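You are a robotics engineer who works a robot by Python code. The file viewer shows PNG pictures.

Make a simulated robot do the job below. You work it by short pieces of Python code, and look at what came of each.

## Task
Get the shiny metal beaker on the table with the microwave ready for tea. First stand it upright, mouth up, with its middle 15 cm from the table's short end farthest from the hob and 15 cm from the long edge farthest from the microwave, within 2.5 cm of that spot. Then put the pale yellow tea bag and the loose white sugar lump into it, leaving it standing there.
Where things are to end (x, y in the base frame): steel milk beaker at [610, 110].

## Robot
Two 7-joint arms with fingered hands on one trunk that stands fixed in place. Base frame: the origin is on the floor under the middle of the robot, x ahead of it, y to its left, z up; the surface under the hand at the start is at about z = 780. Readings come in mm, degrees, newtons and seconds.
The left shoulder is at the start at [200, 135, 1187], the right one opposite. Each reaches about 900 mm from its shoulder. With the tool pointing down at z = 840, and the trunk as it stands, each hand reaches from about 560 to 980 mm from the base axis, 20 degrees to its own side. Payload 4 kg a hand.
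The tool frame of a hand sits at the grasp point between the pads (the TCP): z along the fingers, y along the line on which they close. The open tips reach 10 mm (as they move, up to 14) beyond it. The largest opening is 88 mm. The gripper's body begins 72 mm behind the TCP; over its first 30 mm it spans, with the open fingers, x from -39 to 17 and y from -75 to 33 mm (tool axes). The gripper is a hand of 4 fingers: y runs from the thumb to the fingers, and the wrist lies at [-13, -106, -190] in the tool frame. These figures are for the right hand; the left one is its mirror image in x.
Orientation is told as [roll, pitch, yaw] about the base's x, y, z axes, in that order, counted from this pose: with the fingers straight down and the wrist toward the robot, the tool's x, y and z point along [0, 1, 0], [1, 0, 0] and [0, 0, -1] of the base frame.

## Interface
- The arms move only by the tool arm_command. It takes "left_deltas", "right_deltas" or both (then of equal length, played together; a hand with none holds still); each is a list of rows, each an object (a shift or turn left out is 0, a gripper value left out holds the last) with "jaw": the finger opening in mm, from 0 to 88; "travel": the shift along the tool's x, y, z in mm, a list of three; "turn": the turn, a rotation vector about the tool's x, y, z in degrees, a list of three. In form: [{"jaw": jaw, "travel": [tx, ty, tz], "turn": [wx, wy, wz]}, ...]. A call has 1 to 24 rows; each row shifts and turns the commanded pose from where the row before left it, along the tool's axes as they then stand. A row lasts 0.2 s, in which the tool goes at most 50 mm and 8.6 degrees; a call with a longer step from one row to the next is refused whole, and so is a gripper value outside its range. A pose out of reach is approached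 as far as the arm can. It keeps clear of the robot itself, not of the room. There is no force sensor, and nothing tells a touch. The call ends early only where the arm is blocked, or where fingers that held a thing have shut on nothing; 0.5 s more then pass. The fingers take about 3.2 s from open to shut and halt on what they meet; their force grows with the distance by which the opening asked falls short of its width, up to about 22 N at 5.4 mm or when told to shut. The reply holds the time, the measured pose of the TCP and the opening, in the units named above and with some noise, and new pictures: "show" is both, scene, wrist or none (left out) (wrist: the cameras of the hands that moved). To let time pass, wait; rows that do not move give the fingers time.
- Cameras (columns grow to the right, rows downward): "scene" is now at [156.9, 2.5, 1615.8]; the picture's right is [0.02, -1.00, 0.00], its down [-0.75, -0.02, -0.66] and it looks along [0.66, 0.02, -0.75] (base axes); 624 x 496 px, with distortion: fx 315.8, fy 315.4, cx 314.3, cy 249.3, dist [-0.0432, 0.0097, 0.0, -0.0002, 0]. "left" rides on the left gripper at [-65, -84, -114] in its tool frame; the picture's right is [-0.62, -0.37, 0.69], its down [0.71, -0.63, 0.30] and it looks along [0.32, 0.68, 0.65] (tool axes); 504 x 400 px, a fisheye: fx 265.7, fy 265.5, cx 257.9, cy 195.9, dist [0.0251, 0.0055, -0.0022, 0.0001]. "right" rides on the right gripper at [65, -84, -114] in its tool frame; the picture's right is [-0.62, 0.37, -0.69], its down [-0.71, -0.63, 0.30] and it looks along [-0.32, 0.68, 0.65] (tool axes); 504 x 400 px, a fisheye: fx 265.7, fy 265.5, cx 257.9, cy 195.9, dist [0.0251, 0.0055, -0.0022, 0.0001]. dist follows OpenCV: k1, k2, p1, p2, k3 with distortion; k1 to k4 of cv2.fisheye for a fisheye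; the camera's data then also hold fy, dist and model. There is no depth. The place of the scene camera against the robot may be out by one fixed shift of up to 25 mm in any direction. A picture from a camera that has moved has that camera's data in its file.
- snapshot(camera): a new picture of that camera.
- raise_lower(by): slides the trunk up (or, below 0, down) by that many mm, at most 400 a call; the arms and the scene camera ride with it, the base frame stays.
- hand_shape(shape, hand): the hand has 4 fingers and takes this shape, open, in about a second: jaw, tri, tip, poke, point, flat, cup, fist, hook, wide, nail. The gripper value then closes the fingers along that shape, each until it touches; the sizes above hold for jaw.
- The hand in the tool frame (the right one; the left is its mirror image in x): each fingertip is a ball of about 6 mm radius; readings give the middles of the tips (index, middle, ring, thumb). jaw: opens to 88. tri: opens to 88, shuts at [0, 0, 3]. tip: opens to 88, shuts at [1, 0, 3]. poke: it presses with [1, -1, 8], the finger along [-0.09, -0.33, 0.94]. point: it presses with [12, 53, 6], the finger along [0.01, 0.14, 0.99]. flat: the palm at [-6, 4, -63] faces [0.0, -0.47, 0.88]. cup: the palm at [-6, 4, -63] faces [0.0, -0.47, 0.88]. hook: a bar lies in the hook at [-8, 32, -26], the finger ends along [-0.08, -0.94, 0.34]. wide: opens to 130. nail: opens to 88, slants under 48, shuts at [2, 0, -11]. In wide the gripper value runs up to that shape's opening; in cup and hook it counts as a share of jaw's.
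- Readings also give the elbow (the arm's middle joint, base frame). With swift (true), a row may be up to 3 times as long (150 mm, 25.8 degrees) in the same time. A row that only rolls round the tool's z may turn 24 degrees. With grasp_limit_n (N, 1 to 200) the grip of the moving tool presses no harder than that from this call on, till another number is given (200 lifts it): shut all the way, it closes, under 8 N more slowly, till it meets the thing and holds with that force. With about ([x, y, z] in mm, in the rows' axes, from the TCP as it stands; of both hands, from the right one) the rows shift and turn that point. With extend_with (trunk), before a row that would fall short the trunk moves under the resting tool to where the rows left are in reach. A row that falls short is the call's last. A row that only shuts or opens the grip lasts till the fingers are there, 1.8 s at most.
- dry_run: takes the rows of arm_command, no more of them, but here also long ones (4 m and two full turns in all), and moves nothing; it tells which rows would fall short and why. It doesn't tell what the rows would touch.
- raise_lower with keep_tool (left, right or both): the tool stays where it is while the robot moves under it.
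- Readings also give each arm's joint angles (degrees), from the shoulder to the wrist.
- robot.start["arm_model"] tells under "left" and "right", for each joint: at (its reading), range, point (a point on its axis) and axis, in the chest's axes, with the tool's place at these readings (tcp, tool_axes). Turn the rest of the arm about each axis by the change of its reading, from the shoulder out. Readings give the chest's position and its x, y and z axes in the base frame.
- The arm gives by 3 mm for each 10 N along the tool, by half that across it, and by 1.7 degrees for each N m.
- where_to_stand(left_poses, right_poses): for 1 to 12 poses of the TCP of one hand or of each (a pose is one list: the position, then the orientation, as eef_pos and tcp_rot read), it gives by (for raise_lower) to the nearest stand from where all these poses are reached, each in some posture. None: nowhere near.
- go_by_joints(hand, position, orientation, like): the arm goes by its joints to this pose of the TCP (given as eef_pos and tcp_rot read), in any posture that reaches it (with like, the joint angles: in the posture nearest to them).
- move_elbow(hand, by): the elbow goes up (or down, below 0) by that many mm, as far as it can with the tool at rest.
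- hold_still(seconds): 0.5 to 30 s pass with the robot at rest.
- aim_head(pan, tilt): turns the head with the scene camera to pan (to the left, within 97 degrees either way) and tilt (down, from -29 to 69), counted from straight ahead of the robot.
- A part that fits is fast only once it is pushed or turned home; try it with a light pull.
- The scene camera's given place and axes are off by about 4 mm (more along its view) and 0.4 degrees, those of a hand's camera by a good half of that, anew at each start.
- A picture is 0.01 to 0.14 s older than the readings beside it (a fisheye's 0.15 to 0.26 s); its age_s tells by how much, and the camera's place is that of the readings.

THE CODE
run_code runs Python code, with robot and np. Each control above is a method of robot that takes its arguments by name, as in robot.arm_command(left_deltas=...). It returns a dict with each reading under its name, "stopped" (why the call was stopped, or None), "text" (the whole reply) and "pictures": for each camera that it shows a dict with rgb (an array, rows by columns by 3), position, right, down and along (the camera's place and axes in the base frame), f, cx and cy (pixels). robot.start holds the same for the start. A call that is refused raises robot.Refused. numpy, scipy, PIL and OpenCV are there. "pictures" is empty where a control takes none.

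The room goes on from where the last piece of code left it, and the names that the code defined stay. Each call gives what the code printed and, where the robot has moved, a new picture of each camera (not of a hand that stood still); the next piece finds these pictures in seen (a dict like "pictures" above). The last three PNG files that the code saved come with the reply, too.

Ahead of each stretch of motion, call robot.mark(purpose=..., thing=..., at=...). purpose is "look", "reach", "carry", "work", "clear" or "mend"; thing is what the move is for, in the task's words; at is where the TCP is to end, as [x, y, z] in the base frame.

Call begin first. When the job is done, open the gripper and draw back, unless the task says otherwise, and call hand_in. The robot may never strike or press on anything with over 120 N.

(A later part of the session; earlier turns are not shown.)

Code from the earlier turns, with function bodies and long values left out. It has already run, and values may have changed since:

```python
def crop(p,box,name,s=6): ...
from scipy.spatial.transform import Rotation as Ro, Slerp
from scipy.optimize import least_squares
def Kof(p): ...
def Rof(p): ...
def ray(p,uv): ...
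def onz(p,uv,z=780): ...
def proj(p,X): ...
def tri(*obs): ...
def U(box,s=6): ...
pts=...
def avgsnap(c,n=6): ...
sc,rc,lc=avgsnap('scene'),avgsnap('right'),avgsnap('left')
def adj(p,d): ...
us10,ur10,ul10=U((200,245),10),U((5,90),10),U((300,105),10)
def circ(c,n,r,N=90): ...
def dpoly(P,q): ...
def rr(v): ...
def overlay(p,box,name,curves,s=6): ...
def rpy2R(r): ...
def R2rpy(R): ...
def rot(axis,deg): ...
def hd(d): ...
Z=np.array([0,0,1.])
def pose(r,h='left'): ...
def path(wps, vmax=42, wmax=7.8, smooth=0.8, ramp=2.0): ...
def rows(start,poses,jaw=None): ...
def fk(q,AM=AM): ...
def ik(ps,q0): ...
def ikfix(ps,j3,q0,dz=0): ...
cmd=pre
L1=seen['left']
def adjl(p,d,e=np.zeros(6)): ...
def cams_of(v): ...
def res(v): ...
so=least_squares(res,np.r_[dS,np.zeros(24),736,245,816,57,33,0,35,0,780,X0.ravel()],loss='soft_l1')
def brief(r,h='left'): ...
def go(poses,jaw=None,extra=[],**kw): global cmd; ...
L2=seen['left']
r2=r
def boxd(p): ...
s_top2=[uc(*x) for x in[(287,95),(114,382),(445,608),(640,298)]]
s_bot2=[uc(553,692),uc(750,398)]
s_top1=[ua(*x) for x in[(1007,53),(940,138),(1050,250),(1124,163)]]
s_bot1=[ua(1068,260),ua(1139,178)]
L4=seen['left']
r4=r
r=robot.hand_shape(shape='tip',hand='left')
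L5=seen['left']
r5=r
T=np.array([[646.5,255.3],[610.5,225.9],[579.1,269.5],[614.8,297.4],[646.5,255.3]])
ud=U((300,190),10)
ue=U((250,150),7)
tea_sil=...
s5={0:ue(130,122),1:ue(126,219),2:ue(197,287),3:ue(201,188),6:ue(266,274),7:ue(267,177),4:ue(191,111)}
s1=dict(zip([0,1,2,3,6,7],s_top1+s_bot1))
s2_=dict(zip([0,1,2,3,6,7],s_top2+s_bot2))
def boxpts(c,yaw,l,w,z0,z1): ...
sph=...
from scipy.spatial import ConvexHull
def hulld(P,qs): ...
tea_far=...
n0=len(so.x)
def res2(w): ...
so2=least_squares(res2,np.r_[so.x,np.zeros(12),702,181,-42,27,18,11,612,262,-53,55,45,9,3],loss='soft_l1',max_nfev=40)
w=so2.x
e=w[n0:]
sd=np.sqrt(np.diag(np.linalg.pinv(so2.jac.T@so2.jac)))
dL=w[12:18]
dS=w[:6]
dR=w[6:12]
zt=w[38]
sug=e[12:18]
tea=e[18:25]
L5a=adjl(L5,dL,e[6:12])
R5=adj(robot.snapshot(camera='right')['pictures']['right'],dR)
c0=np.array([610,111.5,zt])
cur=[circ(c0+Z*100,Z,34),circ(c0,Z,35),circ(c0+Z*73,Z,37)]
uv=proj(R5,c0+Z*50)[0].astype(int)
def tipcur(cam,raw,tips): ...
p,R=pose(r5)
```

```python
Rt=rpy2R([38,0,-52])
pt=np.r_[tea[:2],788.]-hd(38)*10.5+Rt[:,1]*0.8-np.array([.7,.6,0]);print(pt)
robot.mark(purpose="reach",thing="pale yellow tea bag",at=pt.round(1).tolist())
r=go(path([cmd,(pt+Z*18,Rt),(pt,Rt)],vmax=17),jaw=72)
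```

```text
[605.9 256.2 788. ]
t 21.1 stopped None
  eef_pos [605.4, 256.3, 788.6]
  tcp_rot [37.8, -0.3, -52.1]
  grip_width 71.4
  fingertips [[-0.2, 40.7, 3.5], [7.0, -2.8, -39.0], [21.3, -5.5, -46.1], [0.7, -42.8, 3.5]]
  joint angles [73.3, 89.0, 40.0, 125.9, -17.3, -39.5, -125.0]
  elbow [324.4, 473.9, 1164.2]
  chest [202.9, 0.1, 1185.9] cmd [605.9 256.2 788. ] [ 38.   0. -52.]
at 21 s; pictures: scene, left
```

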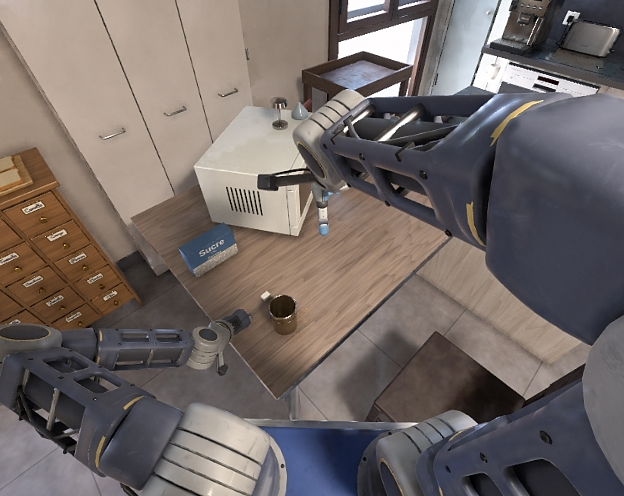

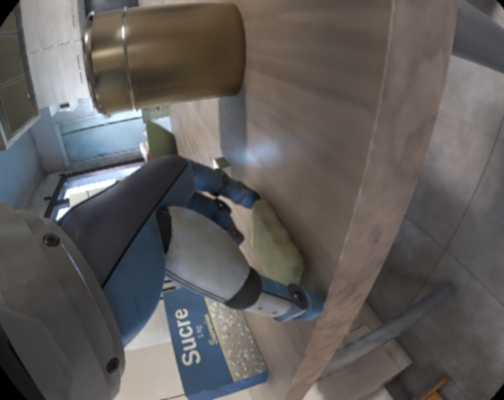

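```python
L6=seen['left'];L6a=adjl(L6,dL);r6=r
def boxcur(B): return [B[[0,1,2,3,0]],B[[4,5,6,7,4]]]
TB=boxpts(tea[:2],tea[2],tea[3],tea[4],zt,zt+tea[5])
overlay(L6a,(210,150,350,340),'a.png',boxcur(TB)+tipcur(L6a,pose(r),[r['left_fingertips'][0],r['left_fingertips'][3]]),6)
q=dict(L6);q['rgb']=(255*(L6['rgb']/255.)**.65).astype(np.uint8);crop(q,(210,150,350,340),'b.png',6)
R6=adj(robot.snapshot(camera='right')['pictures']['right'],dR);overlay(R6,(0,130,90,220),'c.png',boxcur(TB),8)
print(r['chest axes'],L6['position']-cmd[1]@[-65.3,-84,-114.2])
```

```text
[[1.0, 0.0, -0.0012], [0.0, 1.0, -0.0004], [0.0012, 0.0004, 1.0]] [604.6 257.1 789.3]
at 21 s; pictures: a.png, b.png, c.png
```

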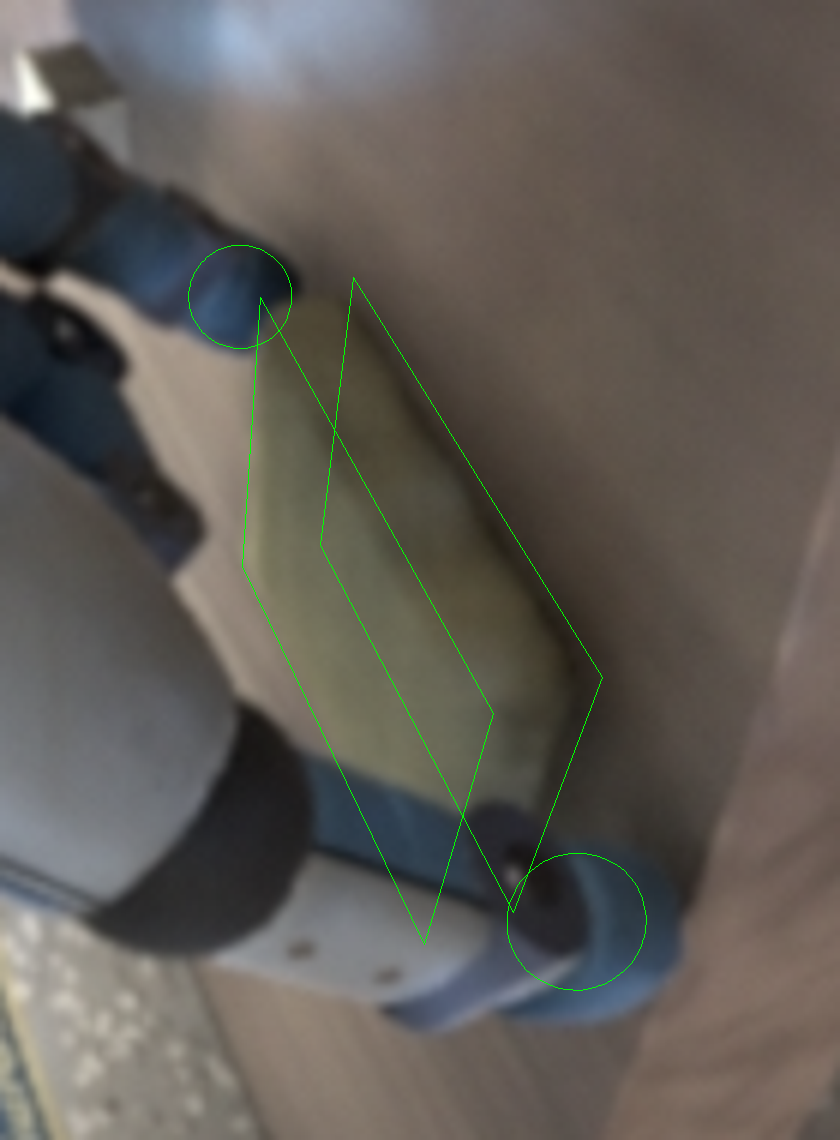

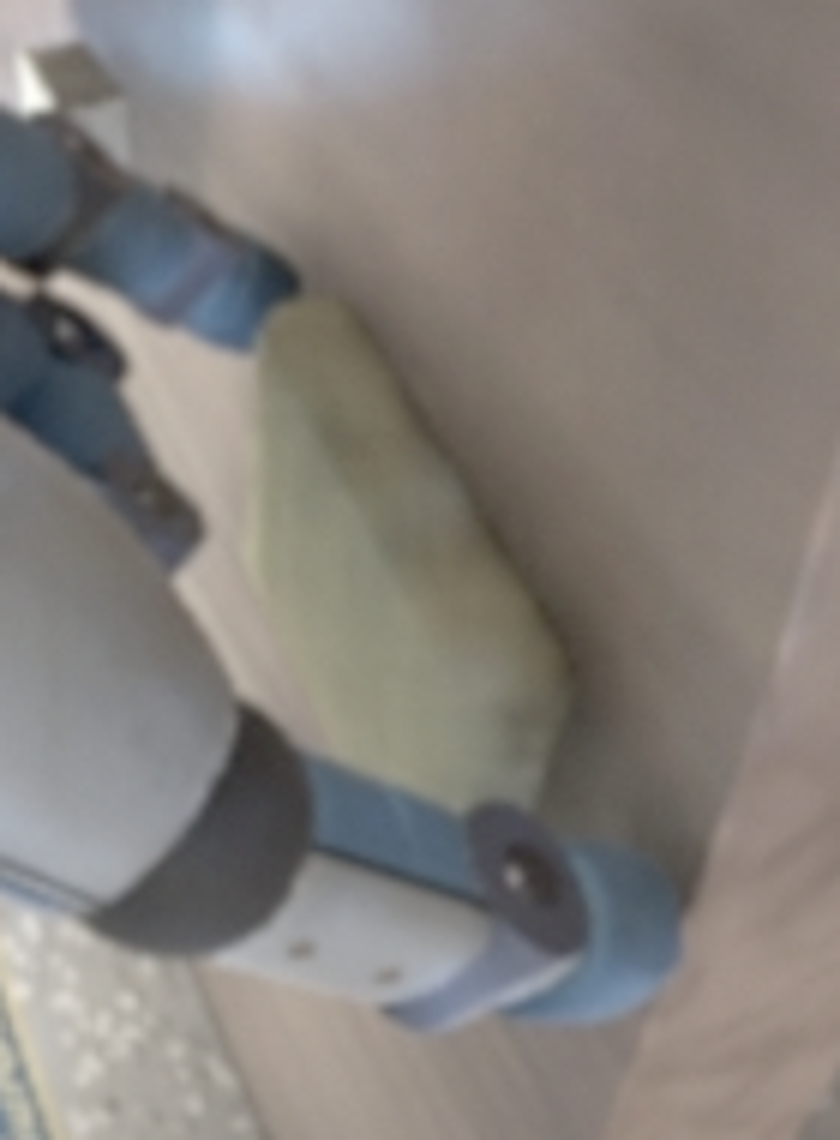

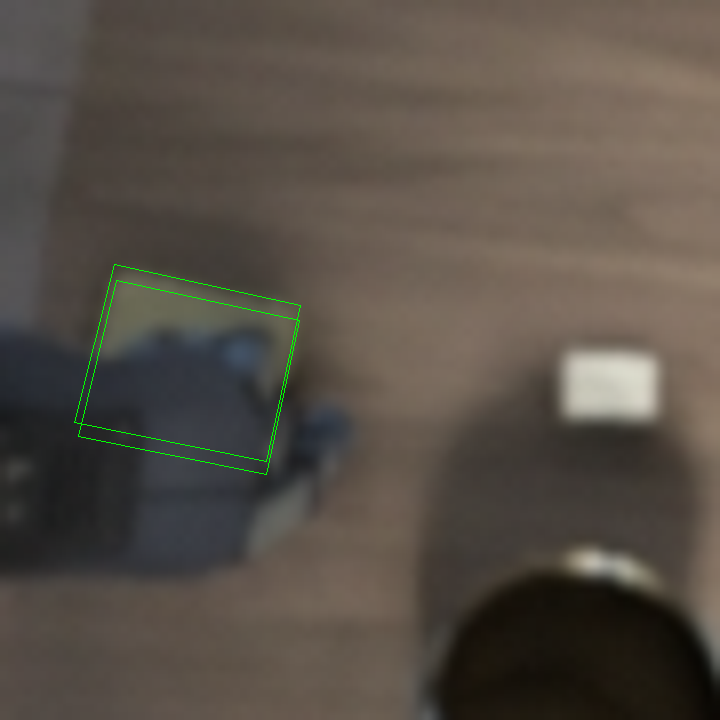

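```python
r=robot.arm_command(left_deltas=[{'jaw':0}],grasp_limit_n=8,show='wrist');brief(r)
crop(r['pictures']['left'],(210,150,350,340),'a.png',5)
BK=np.array([609.3,111,879.])
Rd=rpy2R([-40,0,-46])
tb_t=Rt.T@(np.r_[tea[:2],zt+5.3]-pt)
pd=BK-Rd@tb_t;pd[2]=896;print(pd)
if 49<r['left_grip_width']<58:
    robot.mark(purpose="carry",thing="pale yellow tea bag",at=pd.round(1).tolist())
    p4=path([cmd,(pt+Z*45,rpy2R([33,0,-52])),(np.array([608,218,922.]),rpy2R([-2,0,-49])),(pd+Z*40,Rd)],vmax=28,wmax=7.5)
    for x in p4: print(x[0],R2rpy(x[1]))
    r=go(p4)
```

```text
t 23.4 stopped None
  eef_pos [605.4, 256.4, 789.1]
  tcp_rot [37.9, -0.1, -52.2]
  grip_width 36.4
  fingertips [[-1.6, 13.7, 1.8], [6.5, -2.8, -44.2], [21.6, -6.5, -49.2], [1.2, -29.2, 2.8]]
  joint angles [73.3, 88.9, 40.0, 126.0, -17.3, -39.6, -125.1]
  elbow [326.9, 477.3, 1163.6]
  chest [202.8, 0.1, 1186.0] cmd [605.9 256.2 788. ] [ 38.   0. -52.]
[611.  111.5 896. ]
at 23 s; pictures: scene, left, a.png
```

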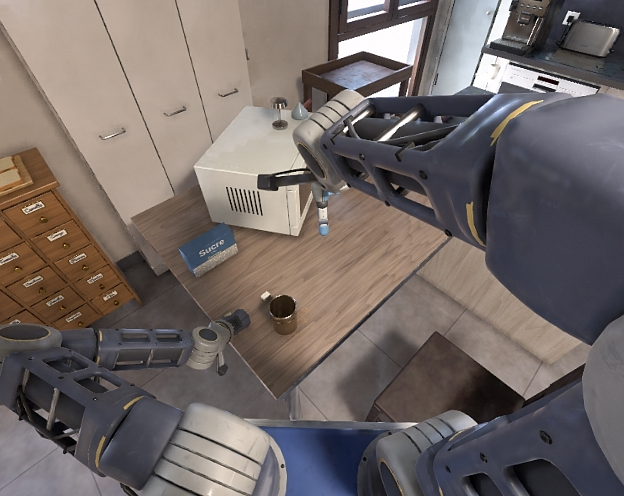

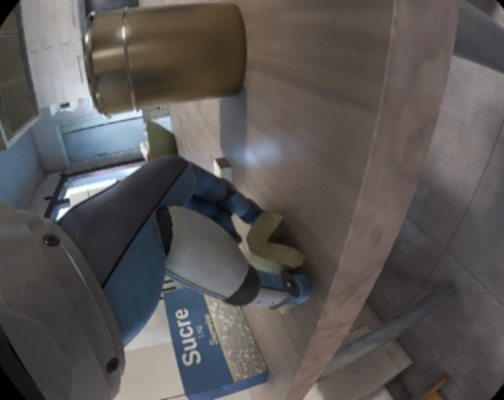

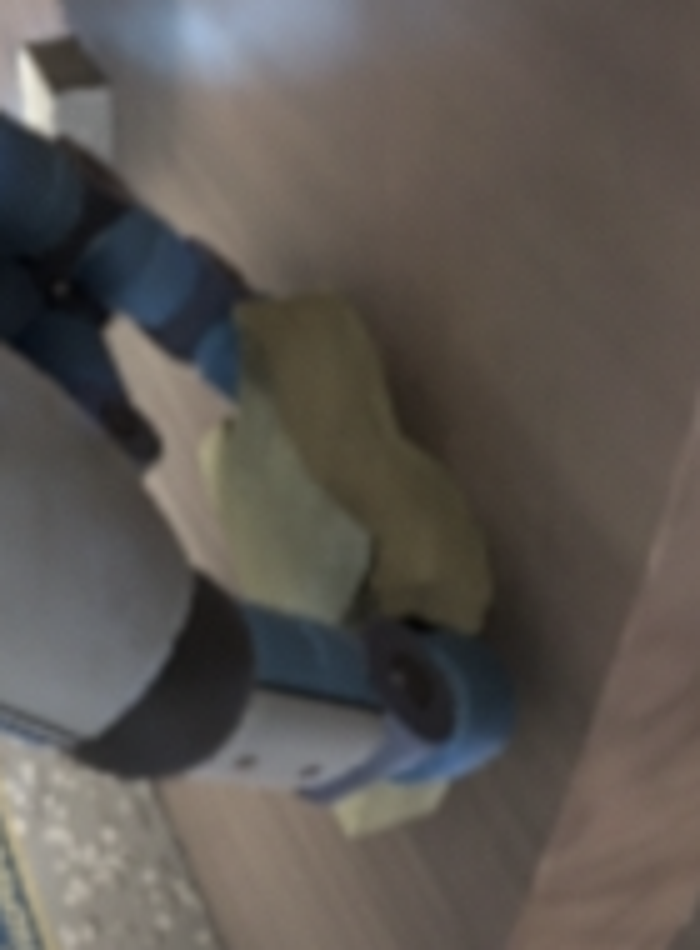

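```python
def gam(p): q=dict(p);q['rgb']=(255*(p['rgb']/255.)**.65).astype(np.uint8);return q
s=robot.snapshot(camera='left');print(s['text'])
L7=s['pictures']['left'];crop(gam(L7),(205,170,335,330),'a.png',7)
R7=adj(robot.snapshot(camera='right')['pictures']['right'],dR);overlay(gam(R7),(0,130,90,220),'c.png',boxcur(TB),8)
```

```text
taken
at 25 s; pictures: a.png, c.png
```

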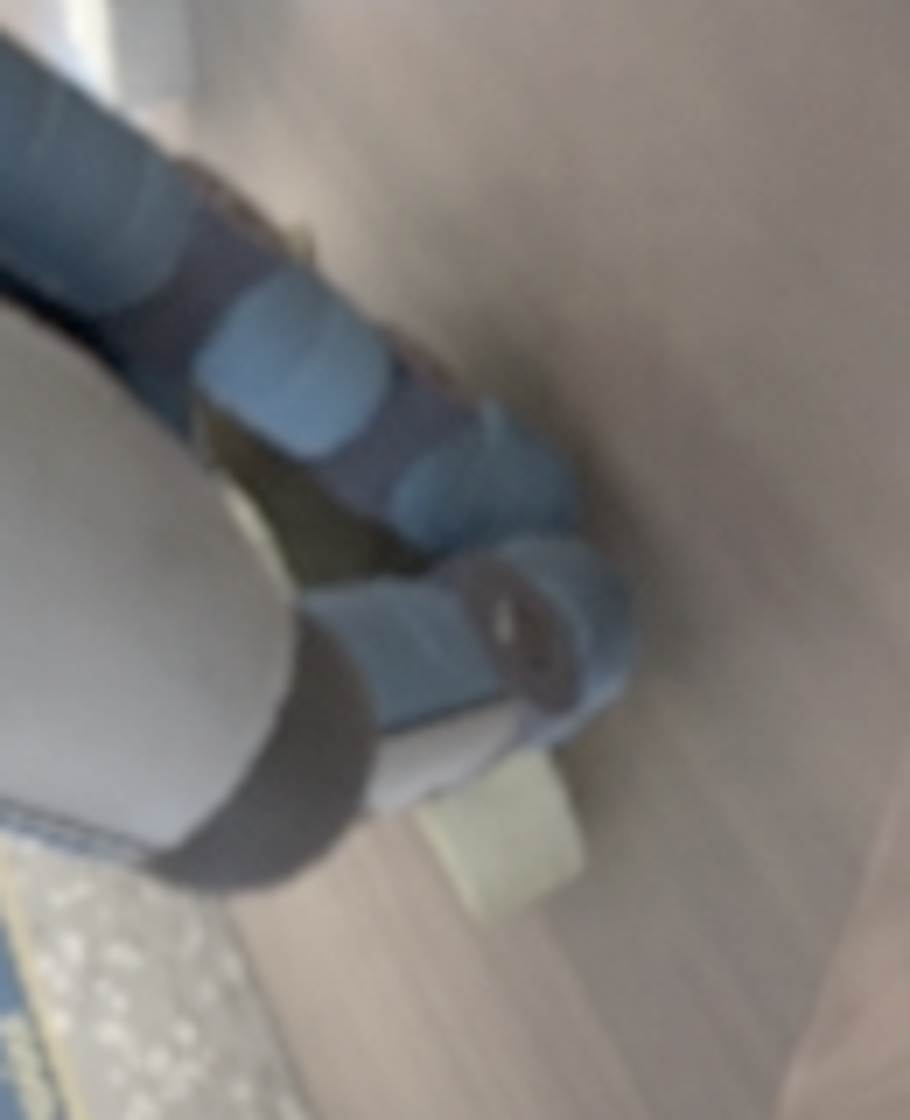

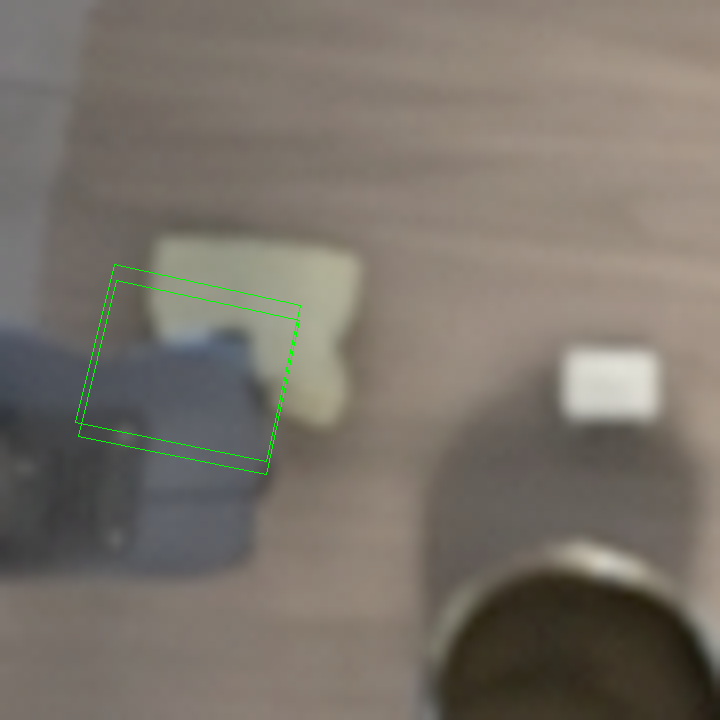

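```python
ug=U((0,130),8)
A,B_,C_=[onz(R7,ug(*x),787) for x in[(152,234),(365,256),(338,430)]]
print(A,B_,C_,np.linalg.norm(A-B_),np.linalg.norm(C_-B_),np.degrees(np.arctan2(*(B_-A)[1::-1])),(A+C_)/2)
print([(hd(38)@(x-pt),hd(-52)@(x-pt)) for x in(A,B_,C_,A+C_-B_)])
uh=U((205,170),7);L7a=adjl(L7,dL);print(onz(L7a,uh(585,865),780),onz(L7a,uh(485,925),789))
crop(robot.snapshot(camera='scene')['pictures']['scene'],(205,285,275,345),'a.png',12)
```

```text
[629.  300.4 787. ] [673.1 256.5 787. ] [635.2 222.6 787. ] 62.27495024620095 50.85940367342022 -44.85067821038221 [632.1 261.5 787. ]
[(np.float64(45.36581375252403), np.float64(-20.63916816159683)), (np.float64(53.11628363625679), np.float64(41.15160497443179)), (np.float64(2.365384251825178), np.float64(44.47201966046268)), (np.float64(-5.385085631907572), np.float64(-17.31875347556594))]
[622.4 293.7 780. ] [629.5 298.  789. ]
at 25 s; pictures: a.png
```

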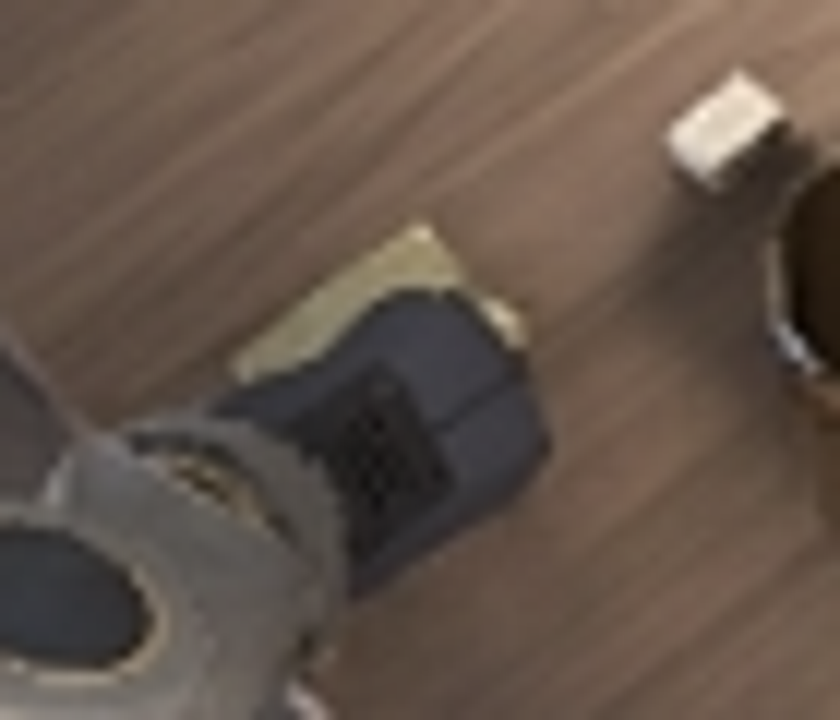

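```python
Rt2=rpy2R([38,0,-46])
pt2=np.array([629,259,789.])
robot.mark(purpose="mend",thing="pale yellow tea bag",at=pt2.tolist())
bk=-hd(38)
ps=[(pt+Z*1,Rt),(pt+Z*1.5+bk*.5,Rt),(pt+Z*2+bk*1.5,Rt),(pt+Z*4+bk*3,Rt),(pt+Z*9+bk*5,Rt)]
ps+=path([ps[-1],(pt+Z*28+bk*3,Rt),(pt2+Z*28,Rt2)],vmax=8,ramp=1)
r=go(ps,jaw=74)
```

```text
t 28.1 stopped None
  eef_pos [628.4, 260.7, 818.8]
  tcp_rot [38.0, -0.1, -46.0]
  grip_width 76.3
  fingertips [[-0.1, 39.6, 4.8], [7.2, -3.7, -39.4], [21.2, -6.4, -47.1], [-0.2, -44.0, 2.1]]
  joint angles [69.7, 85.3, 43.5, 127.2, -8.8, -45.1, -123.1]
  elbow [348.8, 465.7, 1191.0]
  chest [202.9, 0.1, 1186.3] cmd [629. 259. 817.] [ 38.   0. -46.]
at 28 s; pictures: scene, left
```

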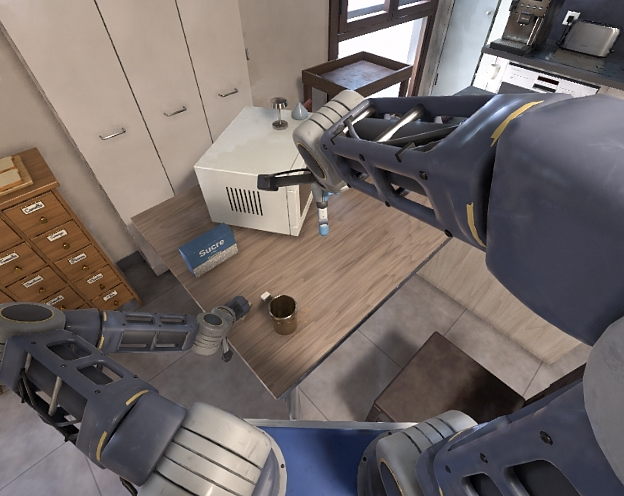

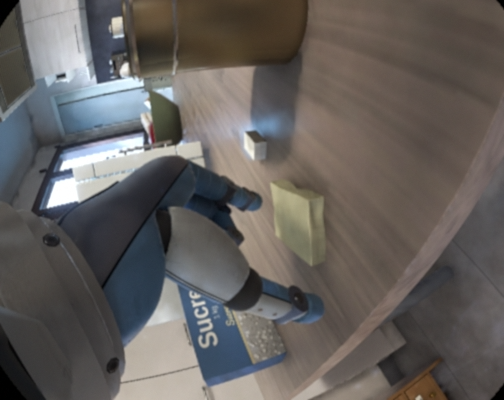

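```python
L8=robot.snapshot(camera='left')['pictures']['left'];L8a=adjl(L8,dL);r8=r
crop(gam(L8),(255,170,345,275),'a.png',10)
TB2=boxpts([632,261.5],-45,55,45,zt,zt+10.6);SB=boxpts(sug[:2],sug[2],sug[3],sug[4],zt,zt+sug[5])
overlay(gam(L8a),(230,120,350,280),'b.png',boxcur(TB2)+boxcur(SB),6)
R8=adj(robot.snapshot(camera='right')['pictures']['right'],dR);overlay(gam(R8),(0,130,90,220),'c.png',boxcur(TB2),8)
```

```text
at 28 s; pictures: a.png, b.png, c.png
```

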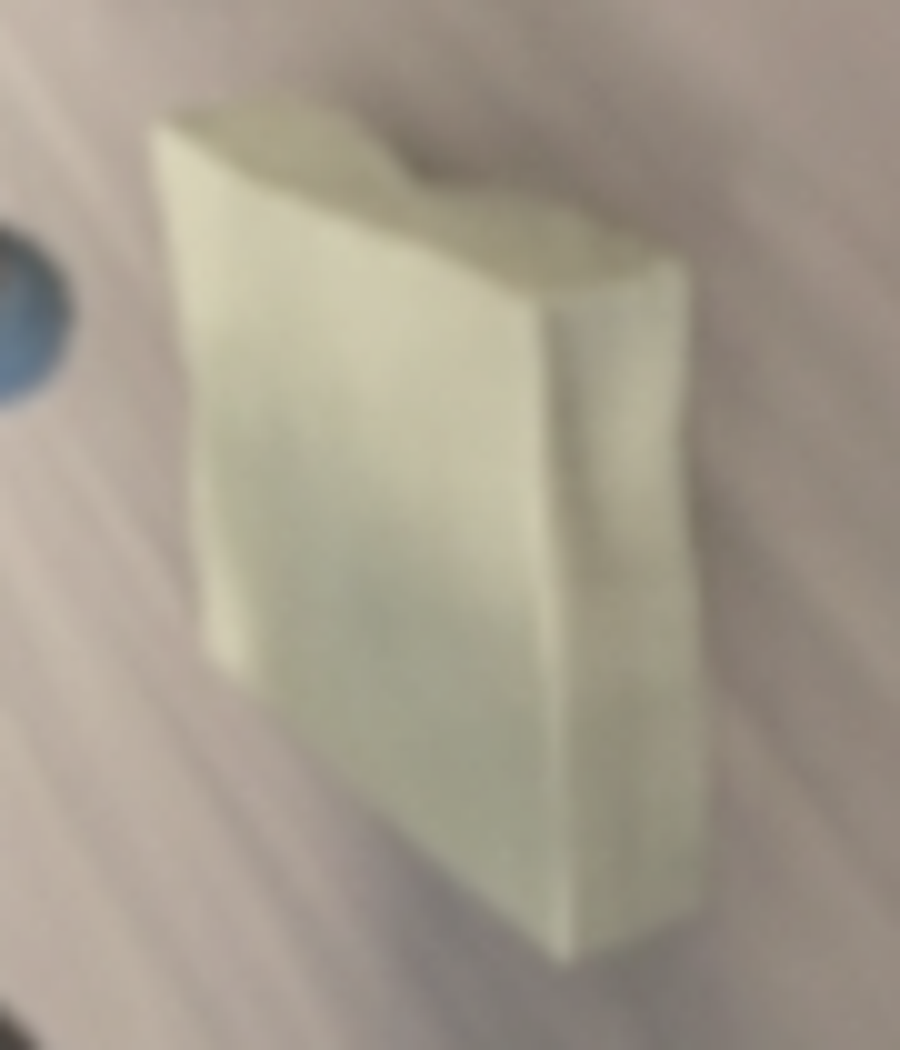

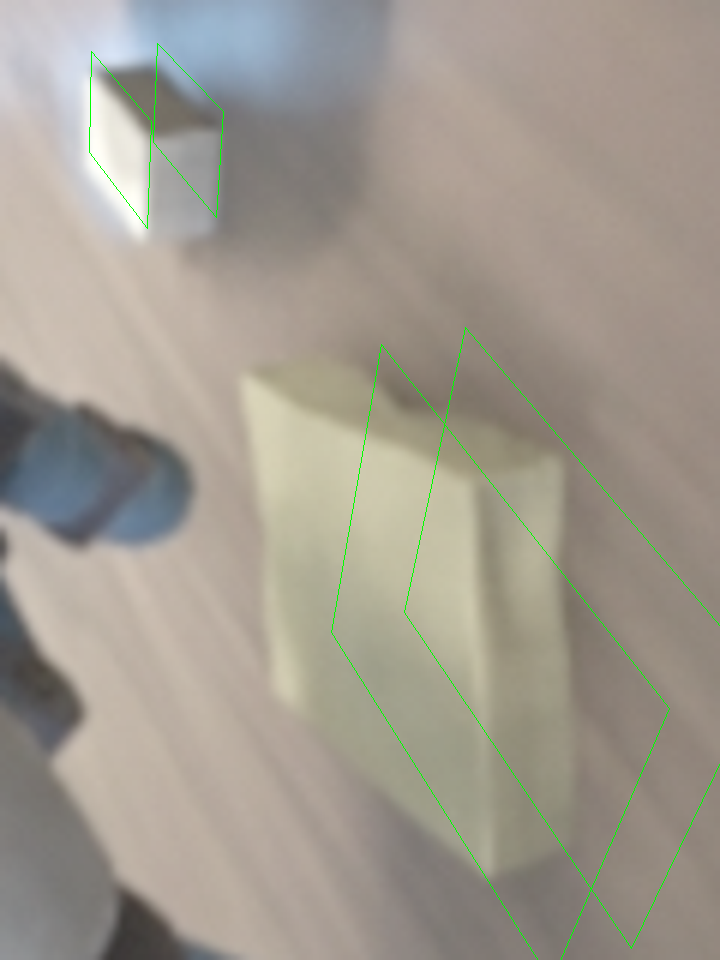

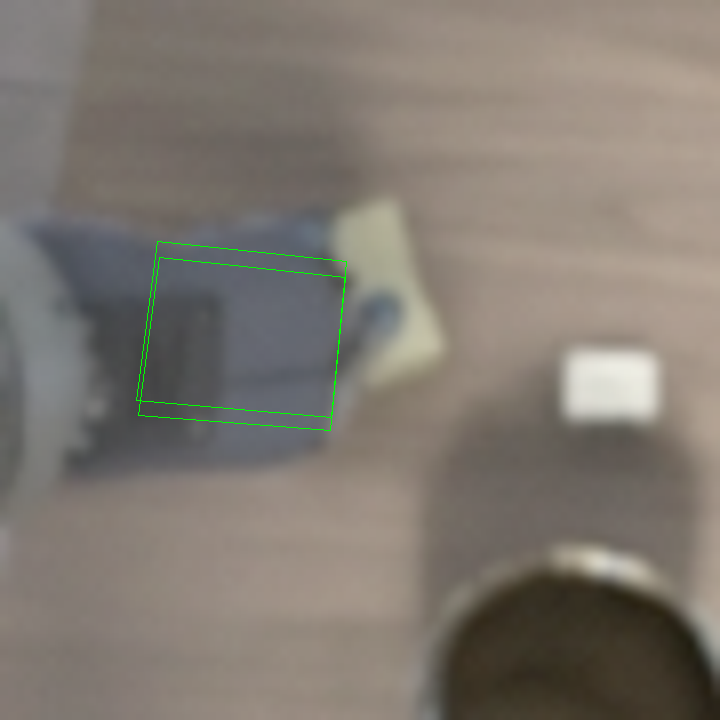

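```python
ui=U((255,170),10)
top=[ui(*x) for x in[(152,124),(208,655),(566,966),(540,300)]];bot=[ui(700,910),ui(690,258),ui(305,95)]
CT=np.array([-65.,-84,-114]);CR=Ro.from_matrix(np.array([[-0.6205,-0.3685,0.6922],[0.7140,-0.6305,0.3042],[0.3243,0.6830,0.6544]]).T).as_matrix()
def camcmd(p,ps):
    q=dict(p);q['position']=ps[0]+ps[1]@CT;q['right'],q['down'],q['along']=(ps[1]@CR).T;return q
uj=U((230,120),6)
s8={0:uj(93,72),1:uj(88,166),2:uj(147,240),3:uj(153,135),6:uj(212,232),7:uj(221,130),4:uj(153,64)}
for nm,c in(('read',L8a),('cmd',adjl(camcmd(L8,cmd),dL)),('raw',L8)):
    Tp=np.array([onz(c,x,zt+10.6) for x in top]);print(nm,c['position'],Tp[:,:2].tolist(),Tp.mean(0),[onz(c,x,zt) for x in bot])
    d=np.diff(np.r_[Tp,Tp[:1]],axis=0);print(np.linalg.norm(d,axis=1),np.degrees(np.arctan2(d[:,1],d[:,0])))
    print('sugar err px',np.mean([proj(c,SB[k])[0]-q for k,q in s8.items()],0))
Rfix=adj(dict(rc,rgb=R8['rgb']),dR)
print([onz(Rfix,ug(*x),788) for x in[(397,198),(445,352),(375,386),(337,215),(610,385)]])
```

```text
read [481.9 239.  866.8] [[677.5084408570258, 222.90225954975818], [692.2483114374829, 266.7480047289784], [638.1136403674818, 286.53340536160664], [622.2917909181106, 242.37200705723257]] [657.5 254.6 789.3] [array([637.6, 285.9, 778.7]), array([621.6, 242. , 778.7]), array([671. , 223.6, 778.7])]
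[46.3 57.6 46.9 58.5] [  71.4  159.9 -109.7  -19.4]
sugar err px [ 0.2 -2.7]
cmd [482.1 236.9 866.5] [[676.3866477407323, 220.97385386382837], [690.7812932747324, 264.52347775613464], [637.1082760224397, 284.1337413850389], [621.5799602064143, 240.26706017435612]] [656.5 252.5 789.3] [array([636.7, 283.5, 778.7]), array([620.9, 239.9, 778.7]), array([670.1, 221.6, 778.7])]
[45.9 57.1 46.5 58.1] [  71.7  159.9 -109.5  -19.4]
sugar err px [ 0.3 -0.5]
raw [483.1 237.2 867.1] [[680.3889609229102, 221.08988849092074], [695.2565154570786, 265.2870820530083], [640.5062730554345, 285.14678438734023], [624.5729899540758, 240.67758848519085]] [660.2 253.1 789.3] [array([639.8, 284.4, 778.7]), array([623.7, 240.3, 778.7]), array([673.7, 221.8, 778.7])]
[46.6 58.2 47.2 59.2] [  71.4  160.1 -109.7  -19.3]
sugar err px [ 1.8 -1.5]
[array([690.5, 265.1, 788. ]), array([672.3, 220.7, 788. ]), array([650.5, 226.1, 788. ]), array([673.4, 272. , 788. ]), array([703.1, 182.7, 788. ])]
at 28 s; pictures: none, as the robot has not moved
```

```python
Rt2=rpy2R([26,0,-19.5])
tc=np.array([656.2,252.4,789.3])
pt2=tc-hd(70.5)*2.5+Rt2[:,1]*1.0-np.array([.2,.4,0]);print(pt2)
robot.mark(purpose="mend",thing="pale yellow tea bag",at=pt2.round(1).tolist())
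ps=path([cmd,(pt2+Z*22,Rt2),(pt2,Rt2)],vmax=10,wmax=8,smooth=.5,ramp=1.5)
for x in ps: print(x[0],R2rpy(x[1]),np.hypot(*(x[0]+x[1]@CT-BK)[:2]).round())
r=go(ps,extra=[{'jaw':42}],grasp_limit_n=8)
```

```text
[656.1 249.3 789.3]
[631.2 258.2 816.5] [ 37.   -0.2 -43.9] 170.0
[637.7 255.9 815.2] [ 34.2  -0.6 -37.5] 151.0
[644.2 253.6 813.8] [ 31.2  -0.7 -31.1] 131.0
[650.6 251.3 812.3] [ 28.4  -0.4 -24.8] 111.0
[655.1 249.7 808.6] [ 26.4  -0.1 -20.4] 97.0
[656.1 249.3 800.9] [ 26.   -0.  -19.5] 94.0
[656.1 249.3 792.2] [ 26.   -0.  -19.5] 94.0
[656.1 249.3 789.3] [ 26.    0.  -19.5] 94.0
t 31.4 stopped None
  eef_pos [654.7, 249.2, 790.5]
  tcp_rot [25.9, 0.4, -19.4]
  grip_width 27.6
  fingertips [[-1.5, 17.2, 1.7], [6.4, -2.4, -44.7], [21.2, -5.5, -50.7], [0.1, -17.6, 2.0]]
  joint angles [62.1, 91.4, 50.0, 120.0, 13.4, -58.2, -113.0]
  elbow [391.8, 437.8, 1153.9]
  chest [200.7, 0.9, 1186.0] cmd [656.1 249.3 789.3] [ 26.    0.  -19.5]
at 31 s; pictures: scene, left
```

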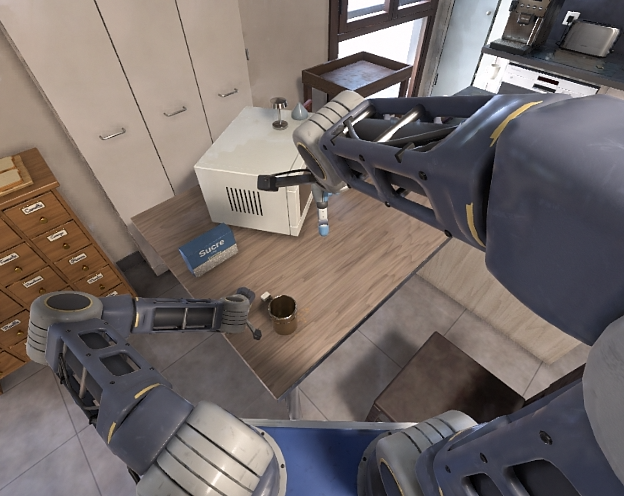

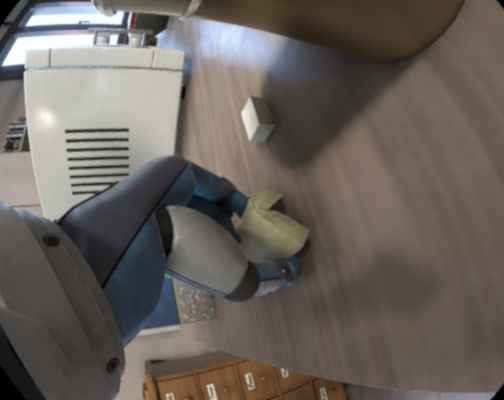

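```python
L9=robot.snapshot(camera='left')['pictures']['left'];crop(gam(L9),(205,170,335,310),'a.png',7)
crop(gam(seen['left']),(205,170,335,310),'b.png',7)
R9=robot.snapshot(camera='right')['pictures']['right'];crop(gam(R9),(0,120,90,210),'c.png',8)
```

```text
at 31 s; pictures: a.png, b.png, c.png
```

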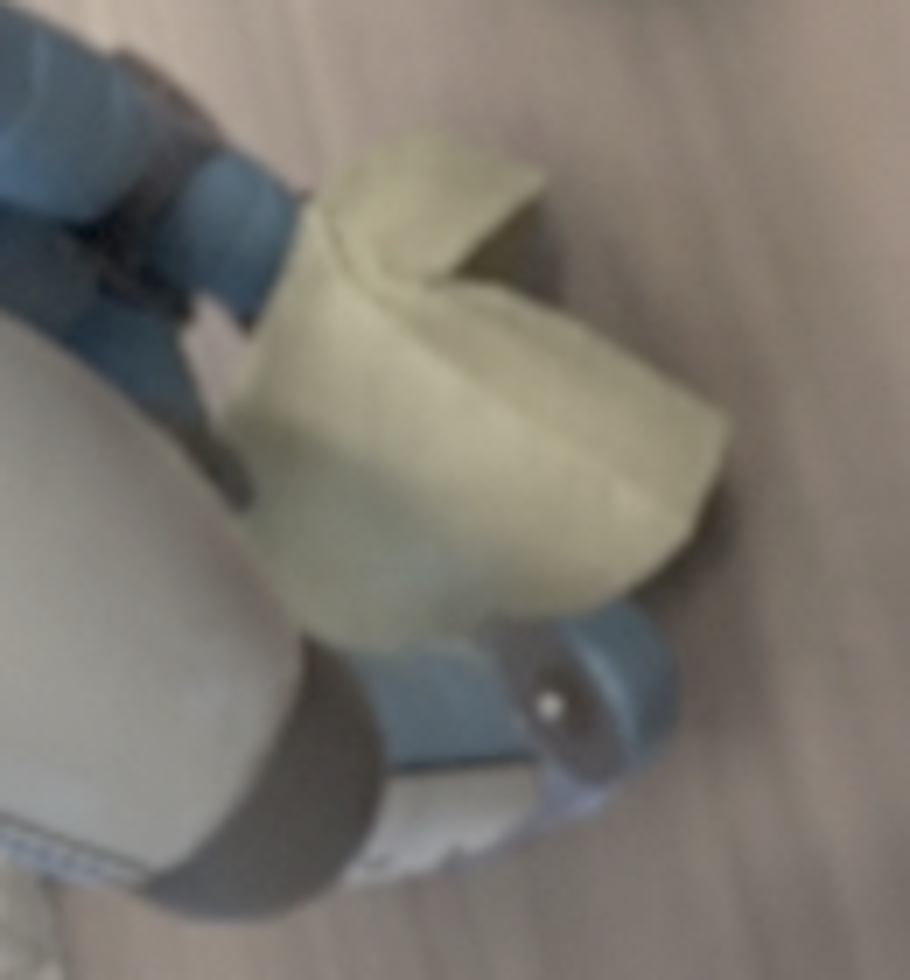

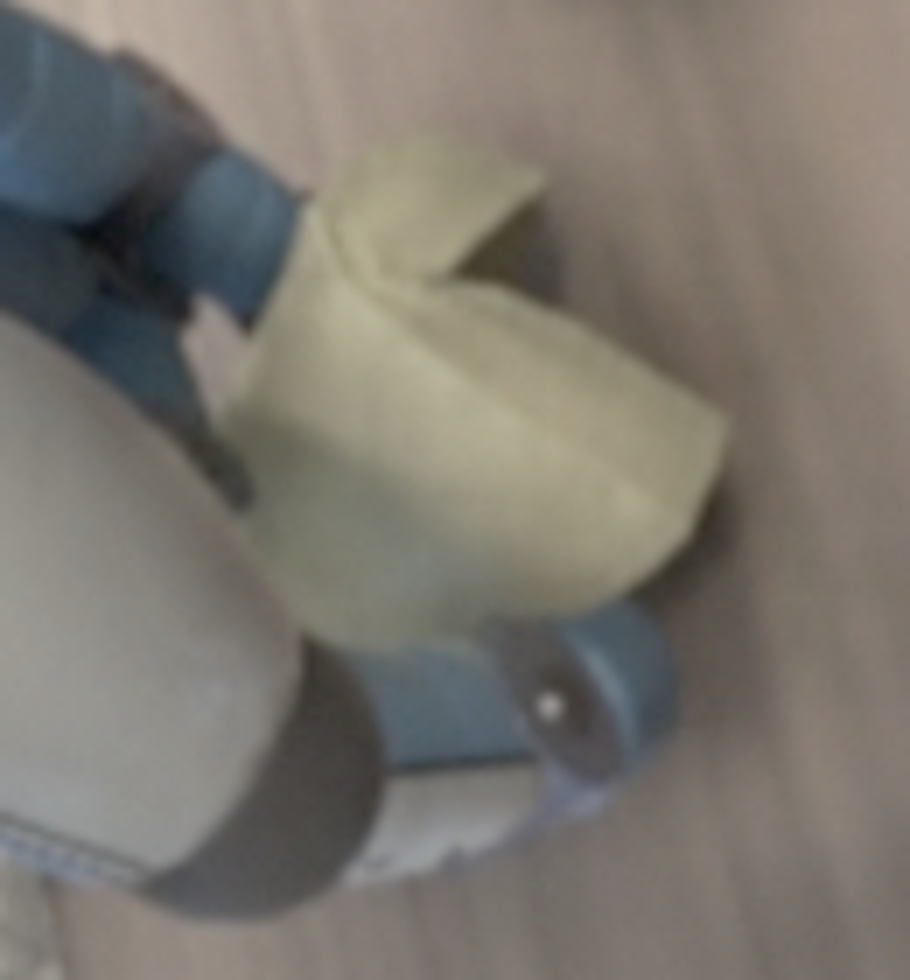

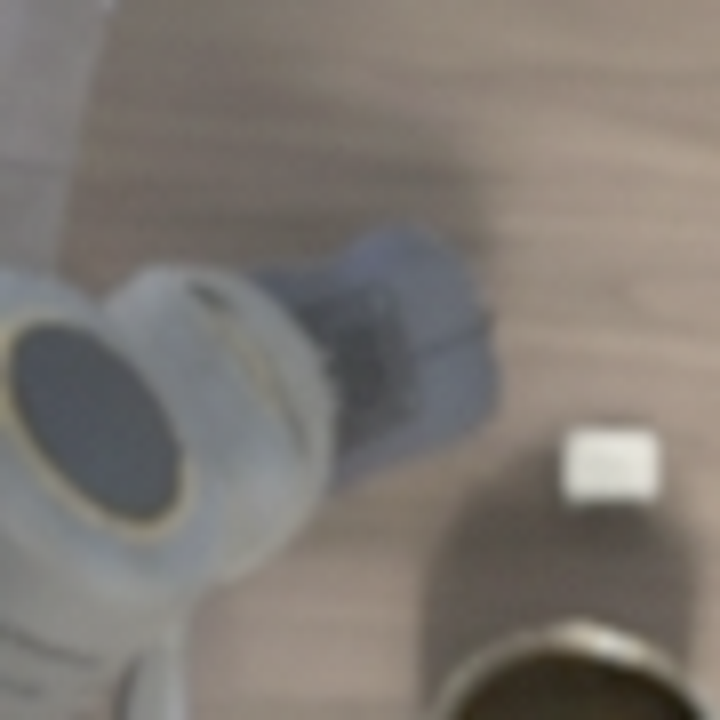

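```python
Rd=rpy2R([-44,0,-30])
tb_t=Rt2.T@(np.array([656.2,252.4,zt+6])-pt2);print(tb_t)
pd=BK-Rd@np.array([0,-.5,3.5])-hd(60)*2;pd[2]=892;print(pd)
robot.mark(purpose="carry",thing="pale yellow tea bag",at=pd.round(1).tolist())
p4=path([cmd,(pt2+Z*50,rpy2R([21,0,-20])),(np.array([640,208,915.]),rpy2R([-8,0,-25])),(pd+Z*32,Rd)],vmax=24,wmax=7.5)
for x in p4: print(x[0],R2rpy(x[1]),np.hypot(*(x[0]-BK)[:2]).round())
r=go(p4)
```

```text
[ 0.6 -0.9  5.5]
[609.9 111.1 892. ]
[656.1 249.3 795.2] [ 25.4   0.  -19.6] 146.0
[656.  249.  812.8] [ 23.5   0.  -19.8] 146.0
[655.  246.5 835.4] [ 19.9   0.1 -20.2] 143.0
[652.3 239.5 855.9] [ 14.3   0.2 -21.2] 136.0
[648.4 229.7 875.2] [  7.2   0.3 -22.4] 125.0
[644.3 219.  893.7] [ -0.1   0.3 -23.6] 114.0
[639.8 206.3 908.5] [ -7.4   0.2 -24.8] 100.0
[634.3 189.5 915.8] [-14.7   0.3 -25.9] 82.0
[628.3 170.3 918.5] [-22.    0.4 -26.9] 62.0
[622.2 150.6 920.3] [-29.3   0.4 -28. ] 42.0
[616.1 130.8 922.2] [-36.7   0.3 -29. ] 21.0
[611.5 116.1 923.5] [-42.2   0.1 -29.8] 6.0
[609.9 111.1 924. ] [-44.   0. -30.] 1.0
t 34.4 stopped None
  eef_pos [609.2, 111.6, 925.3]
  tcp_rot [-44.2, 0.2, -30.1]
  grip_width 24.5
  fingertips [[-0.2, 18.7, 4.2], [7.4, -3.3, -40.8], [20.9, -4.8, -47.8], [0.1, -17.6, 2.0]]
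  joint angles [43.7, 60.1, 27.2, 113.4, 58.6, 36.5, -97.6]
  elbow [451.5, 350.2, 1338.8]
  chest [202.3, 0.5, 1186.8] cmd [609.9 111.1 924. ] [-44.   0. -30.]
at 34 s; pictures: scene, left
```

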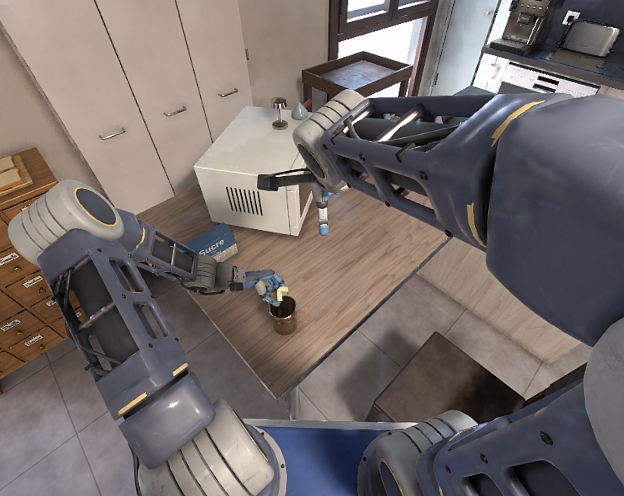

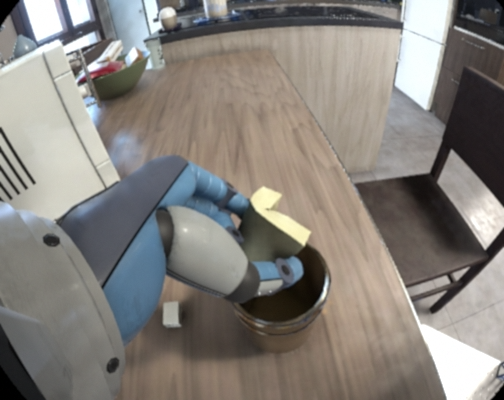

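```python
L10=adjl(camcmd(seen['left'],cmd),dL);S10=adj(dict(sc,rgb=seen['scene']['rgb']),dS);R10=adj(dict(rc,rgb=robot.snapshot(camera='right')['pictures']['right']['rgb']),dR)
cur=[circ(BK,Z,34.5)];up=[circ(np.r_[BK[:2],cmd[0][2]],Z,34),[np.r_[BK[:2],cmd[0][2]]]]
overlay(gam(L10),(190,160,350,360),'a.png',cur,5)
overlay(gam(S10),(235,255,315,340),'b.png',cur+up,12)
uv=proj(R10,BK+Z*30)[0].astype(int);overlay(gam(R10),(uv[0]-45,uv[1]-50,uv[0]+45,uv[1]+40),'c.png',cur+up,10)
```

```text
at 34 s; pictures: a.png, b.png, c.png
```

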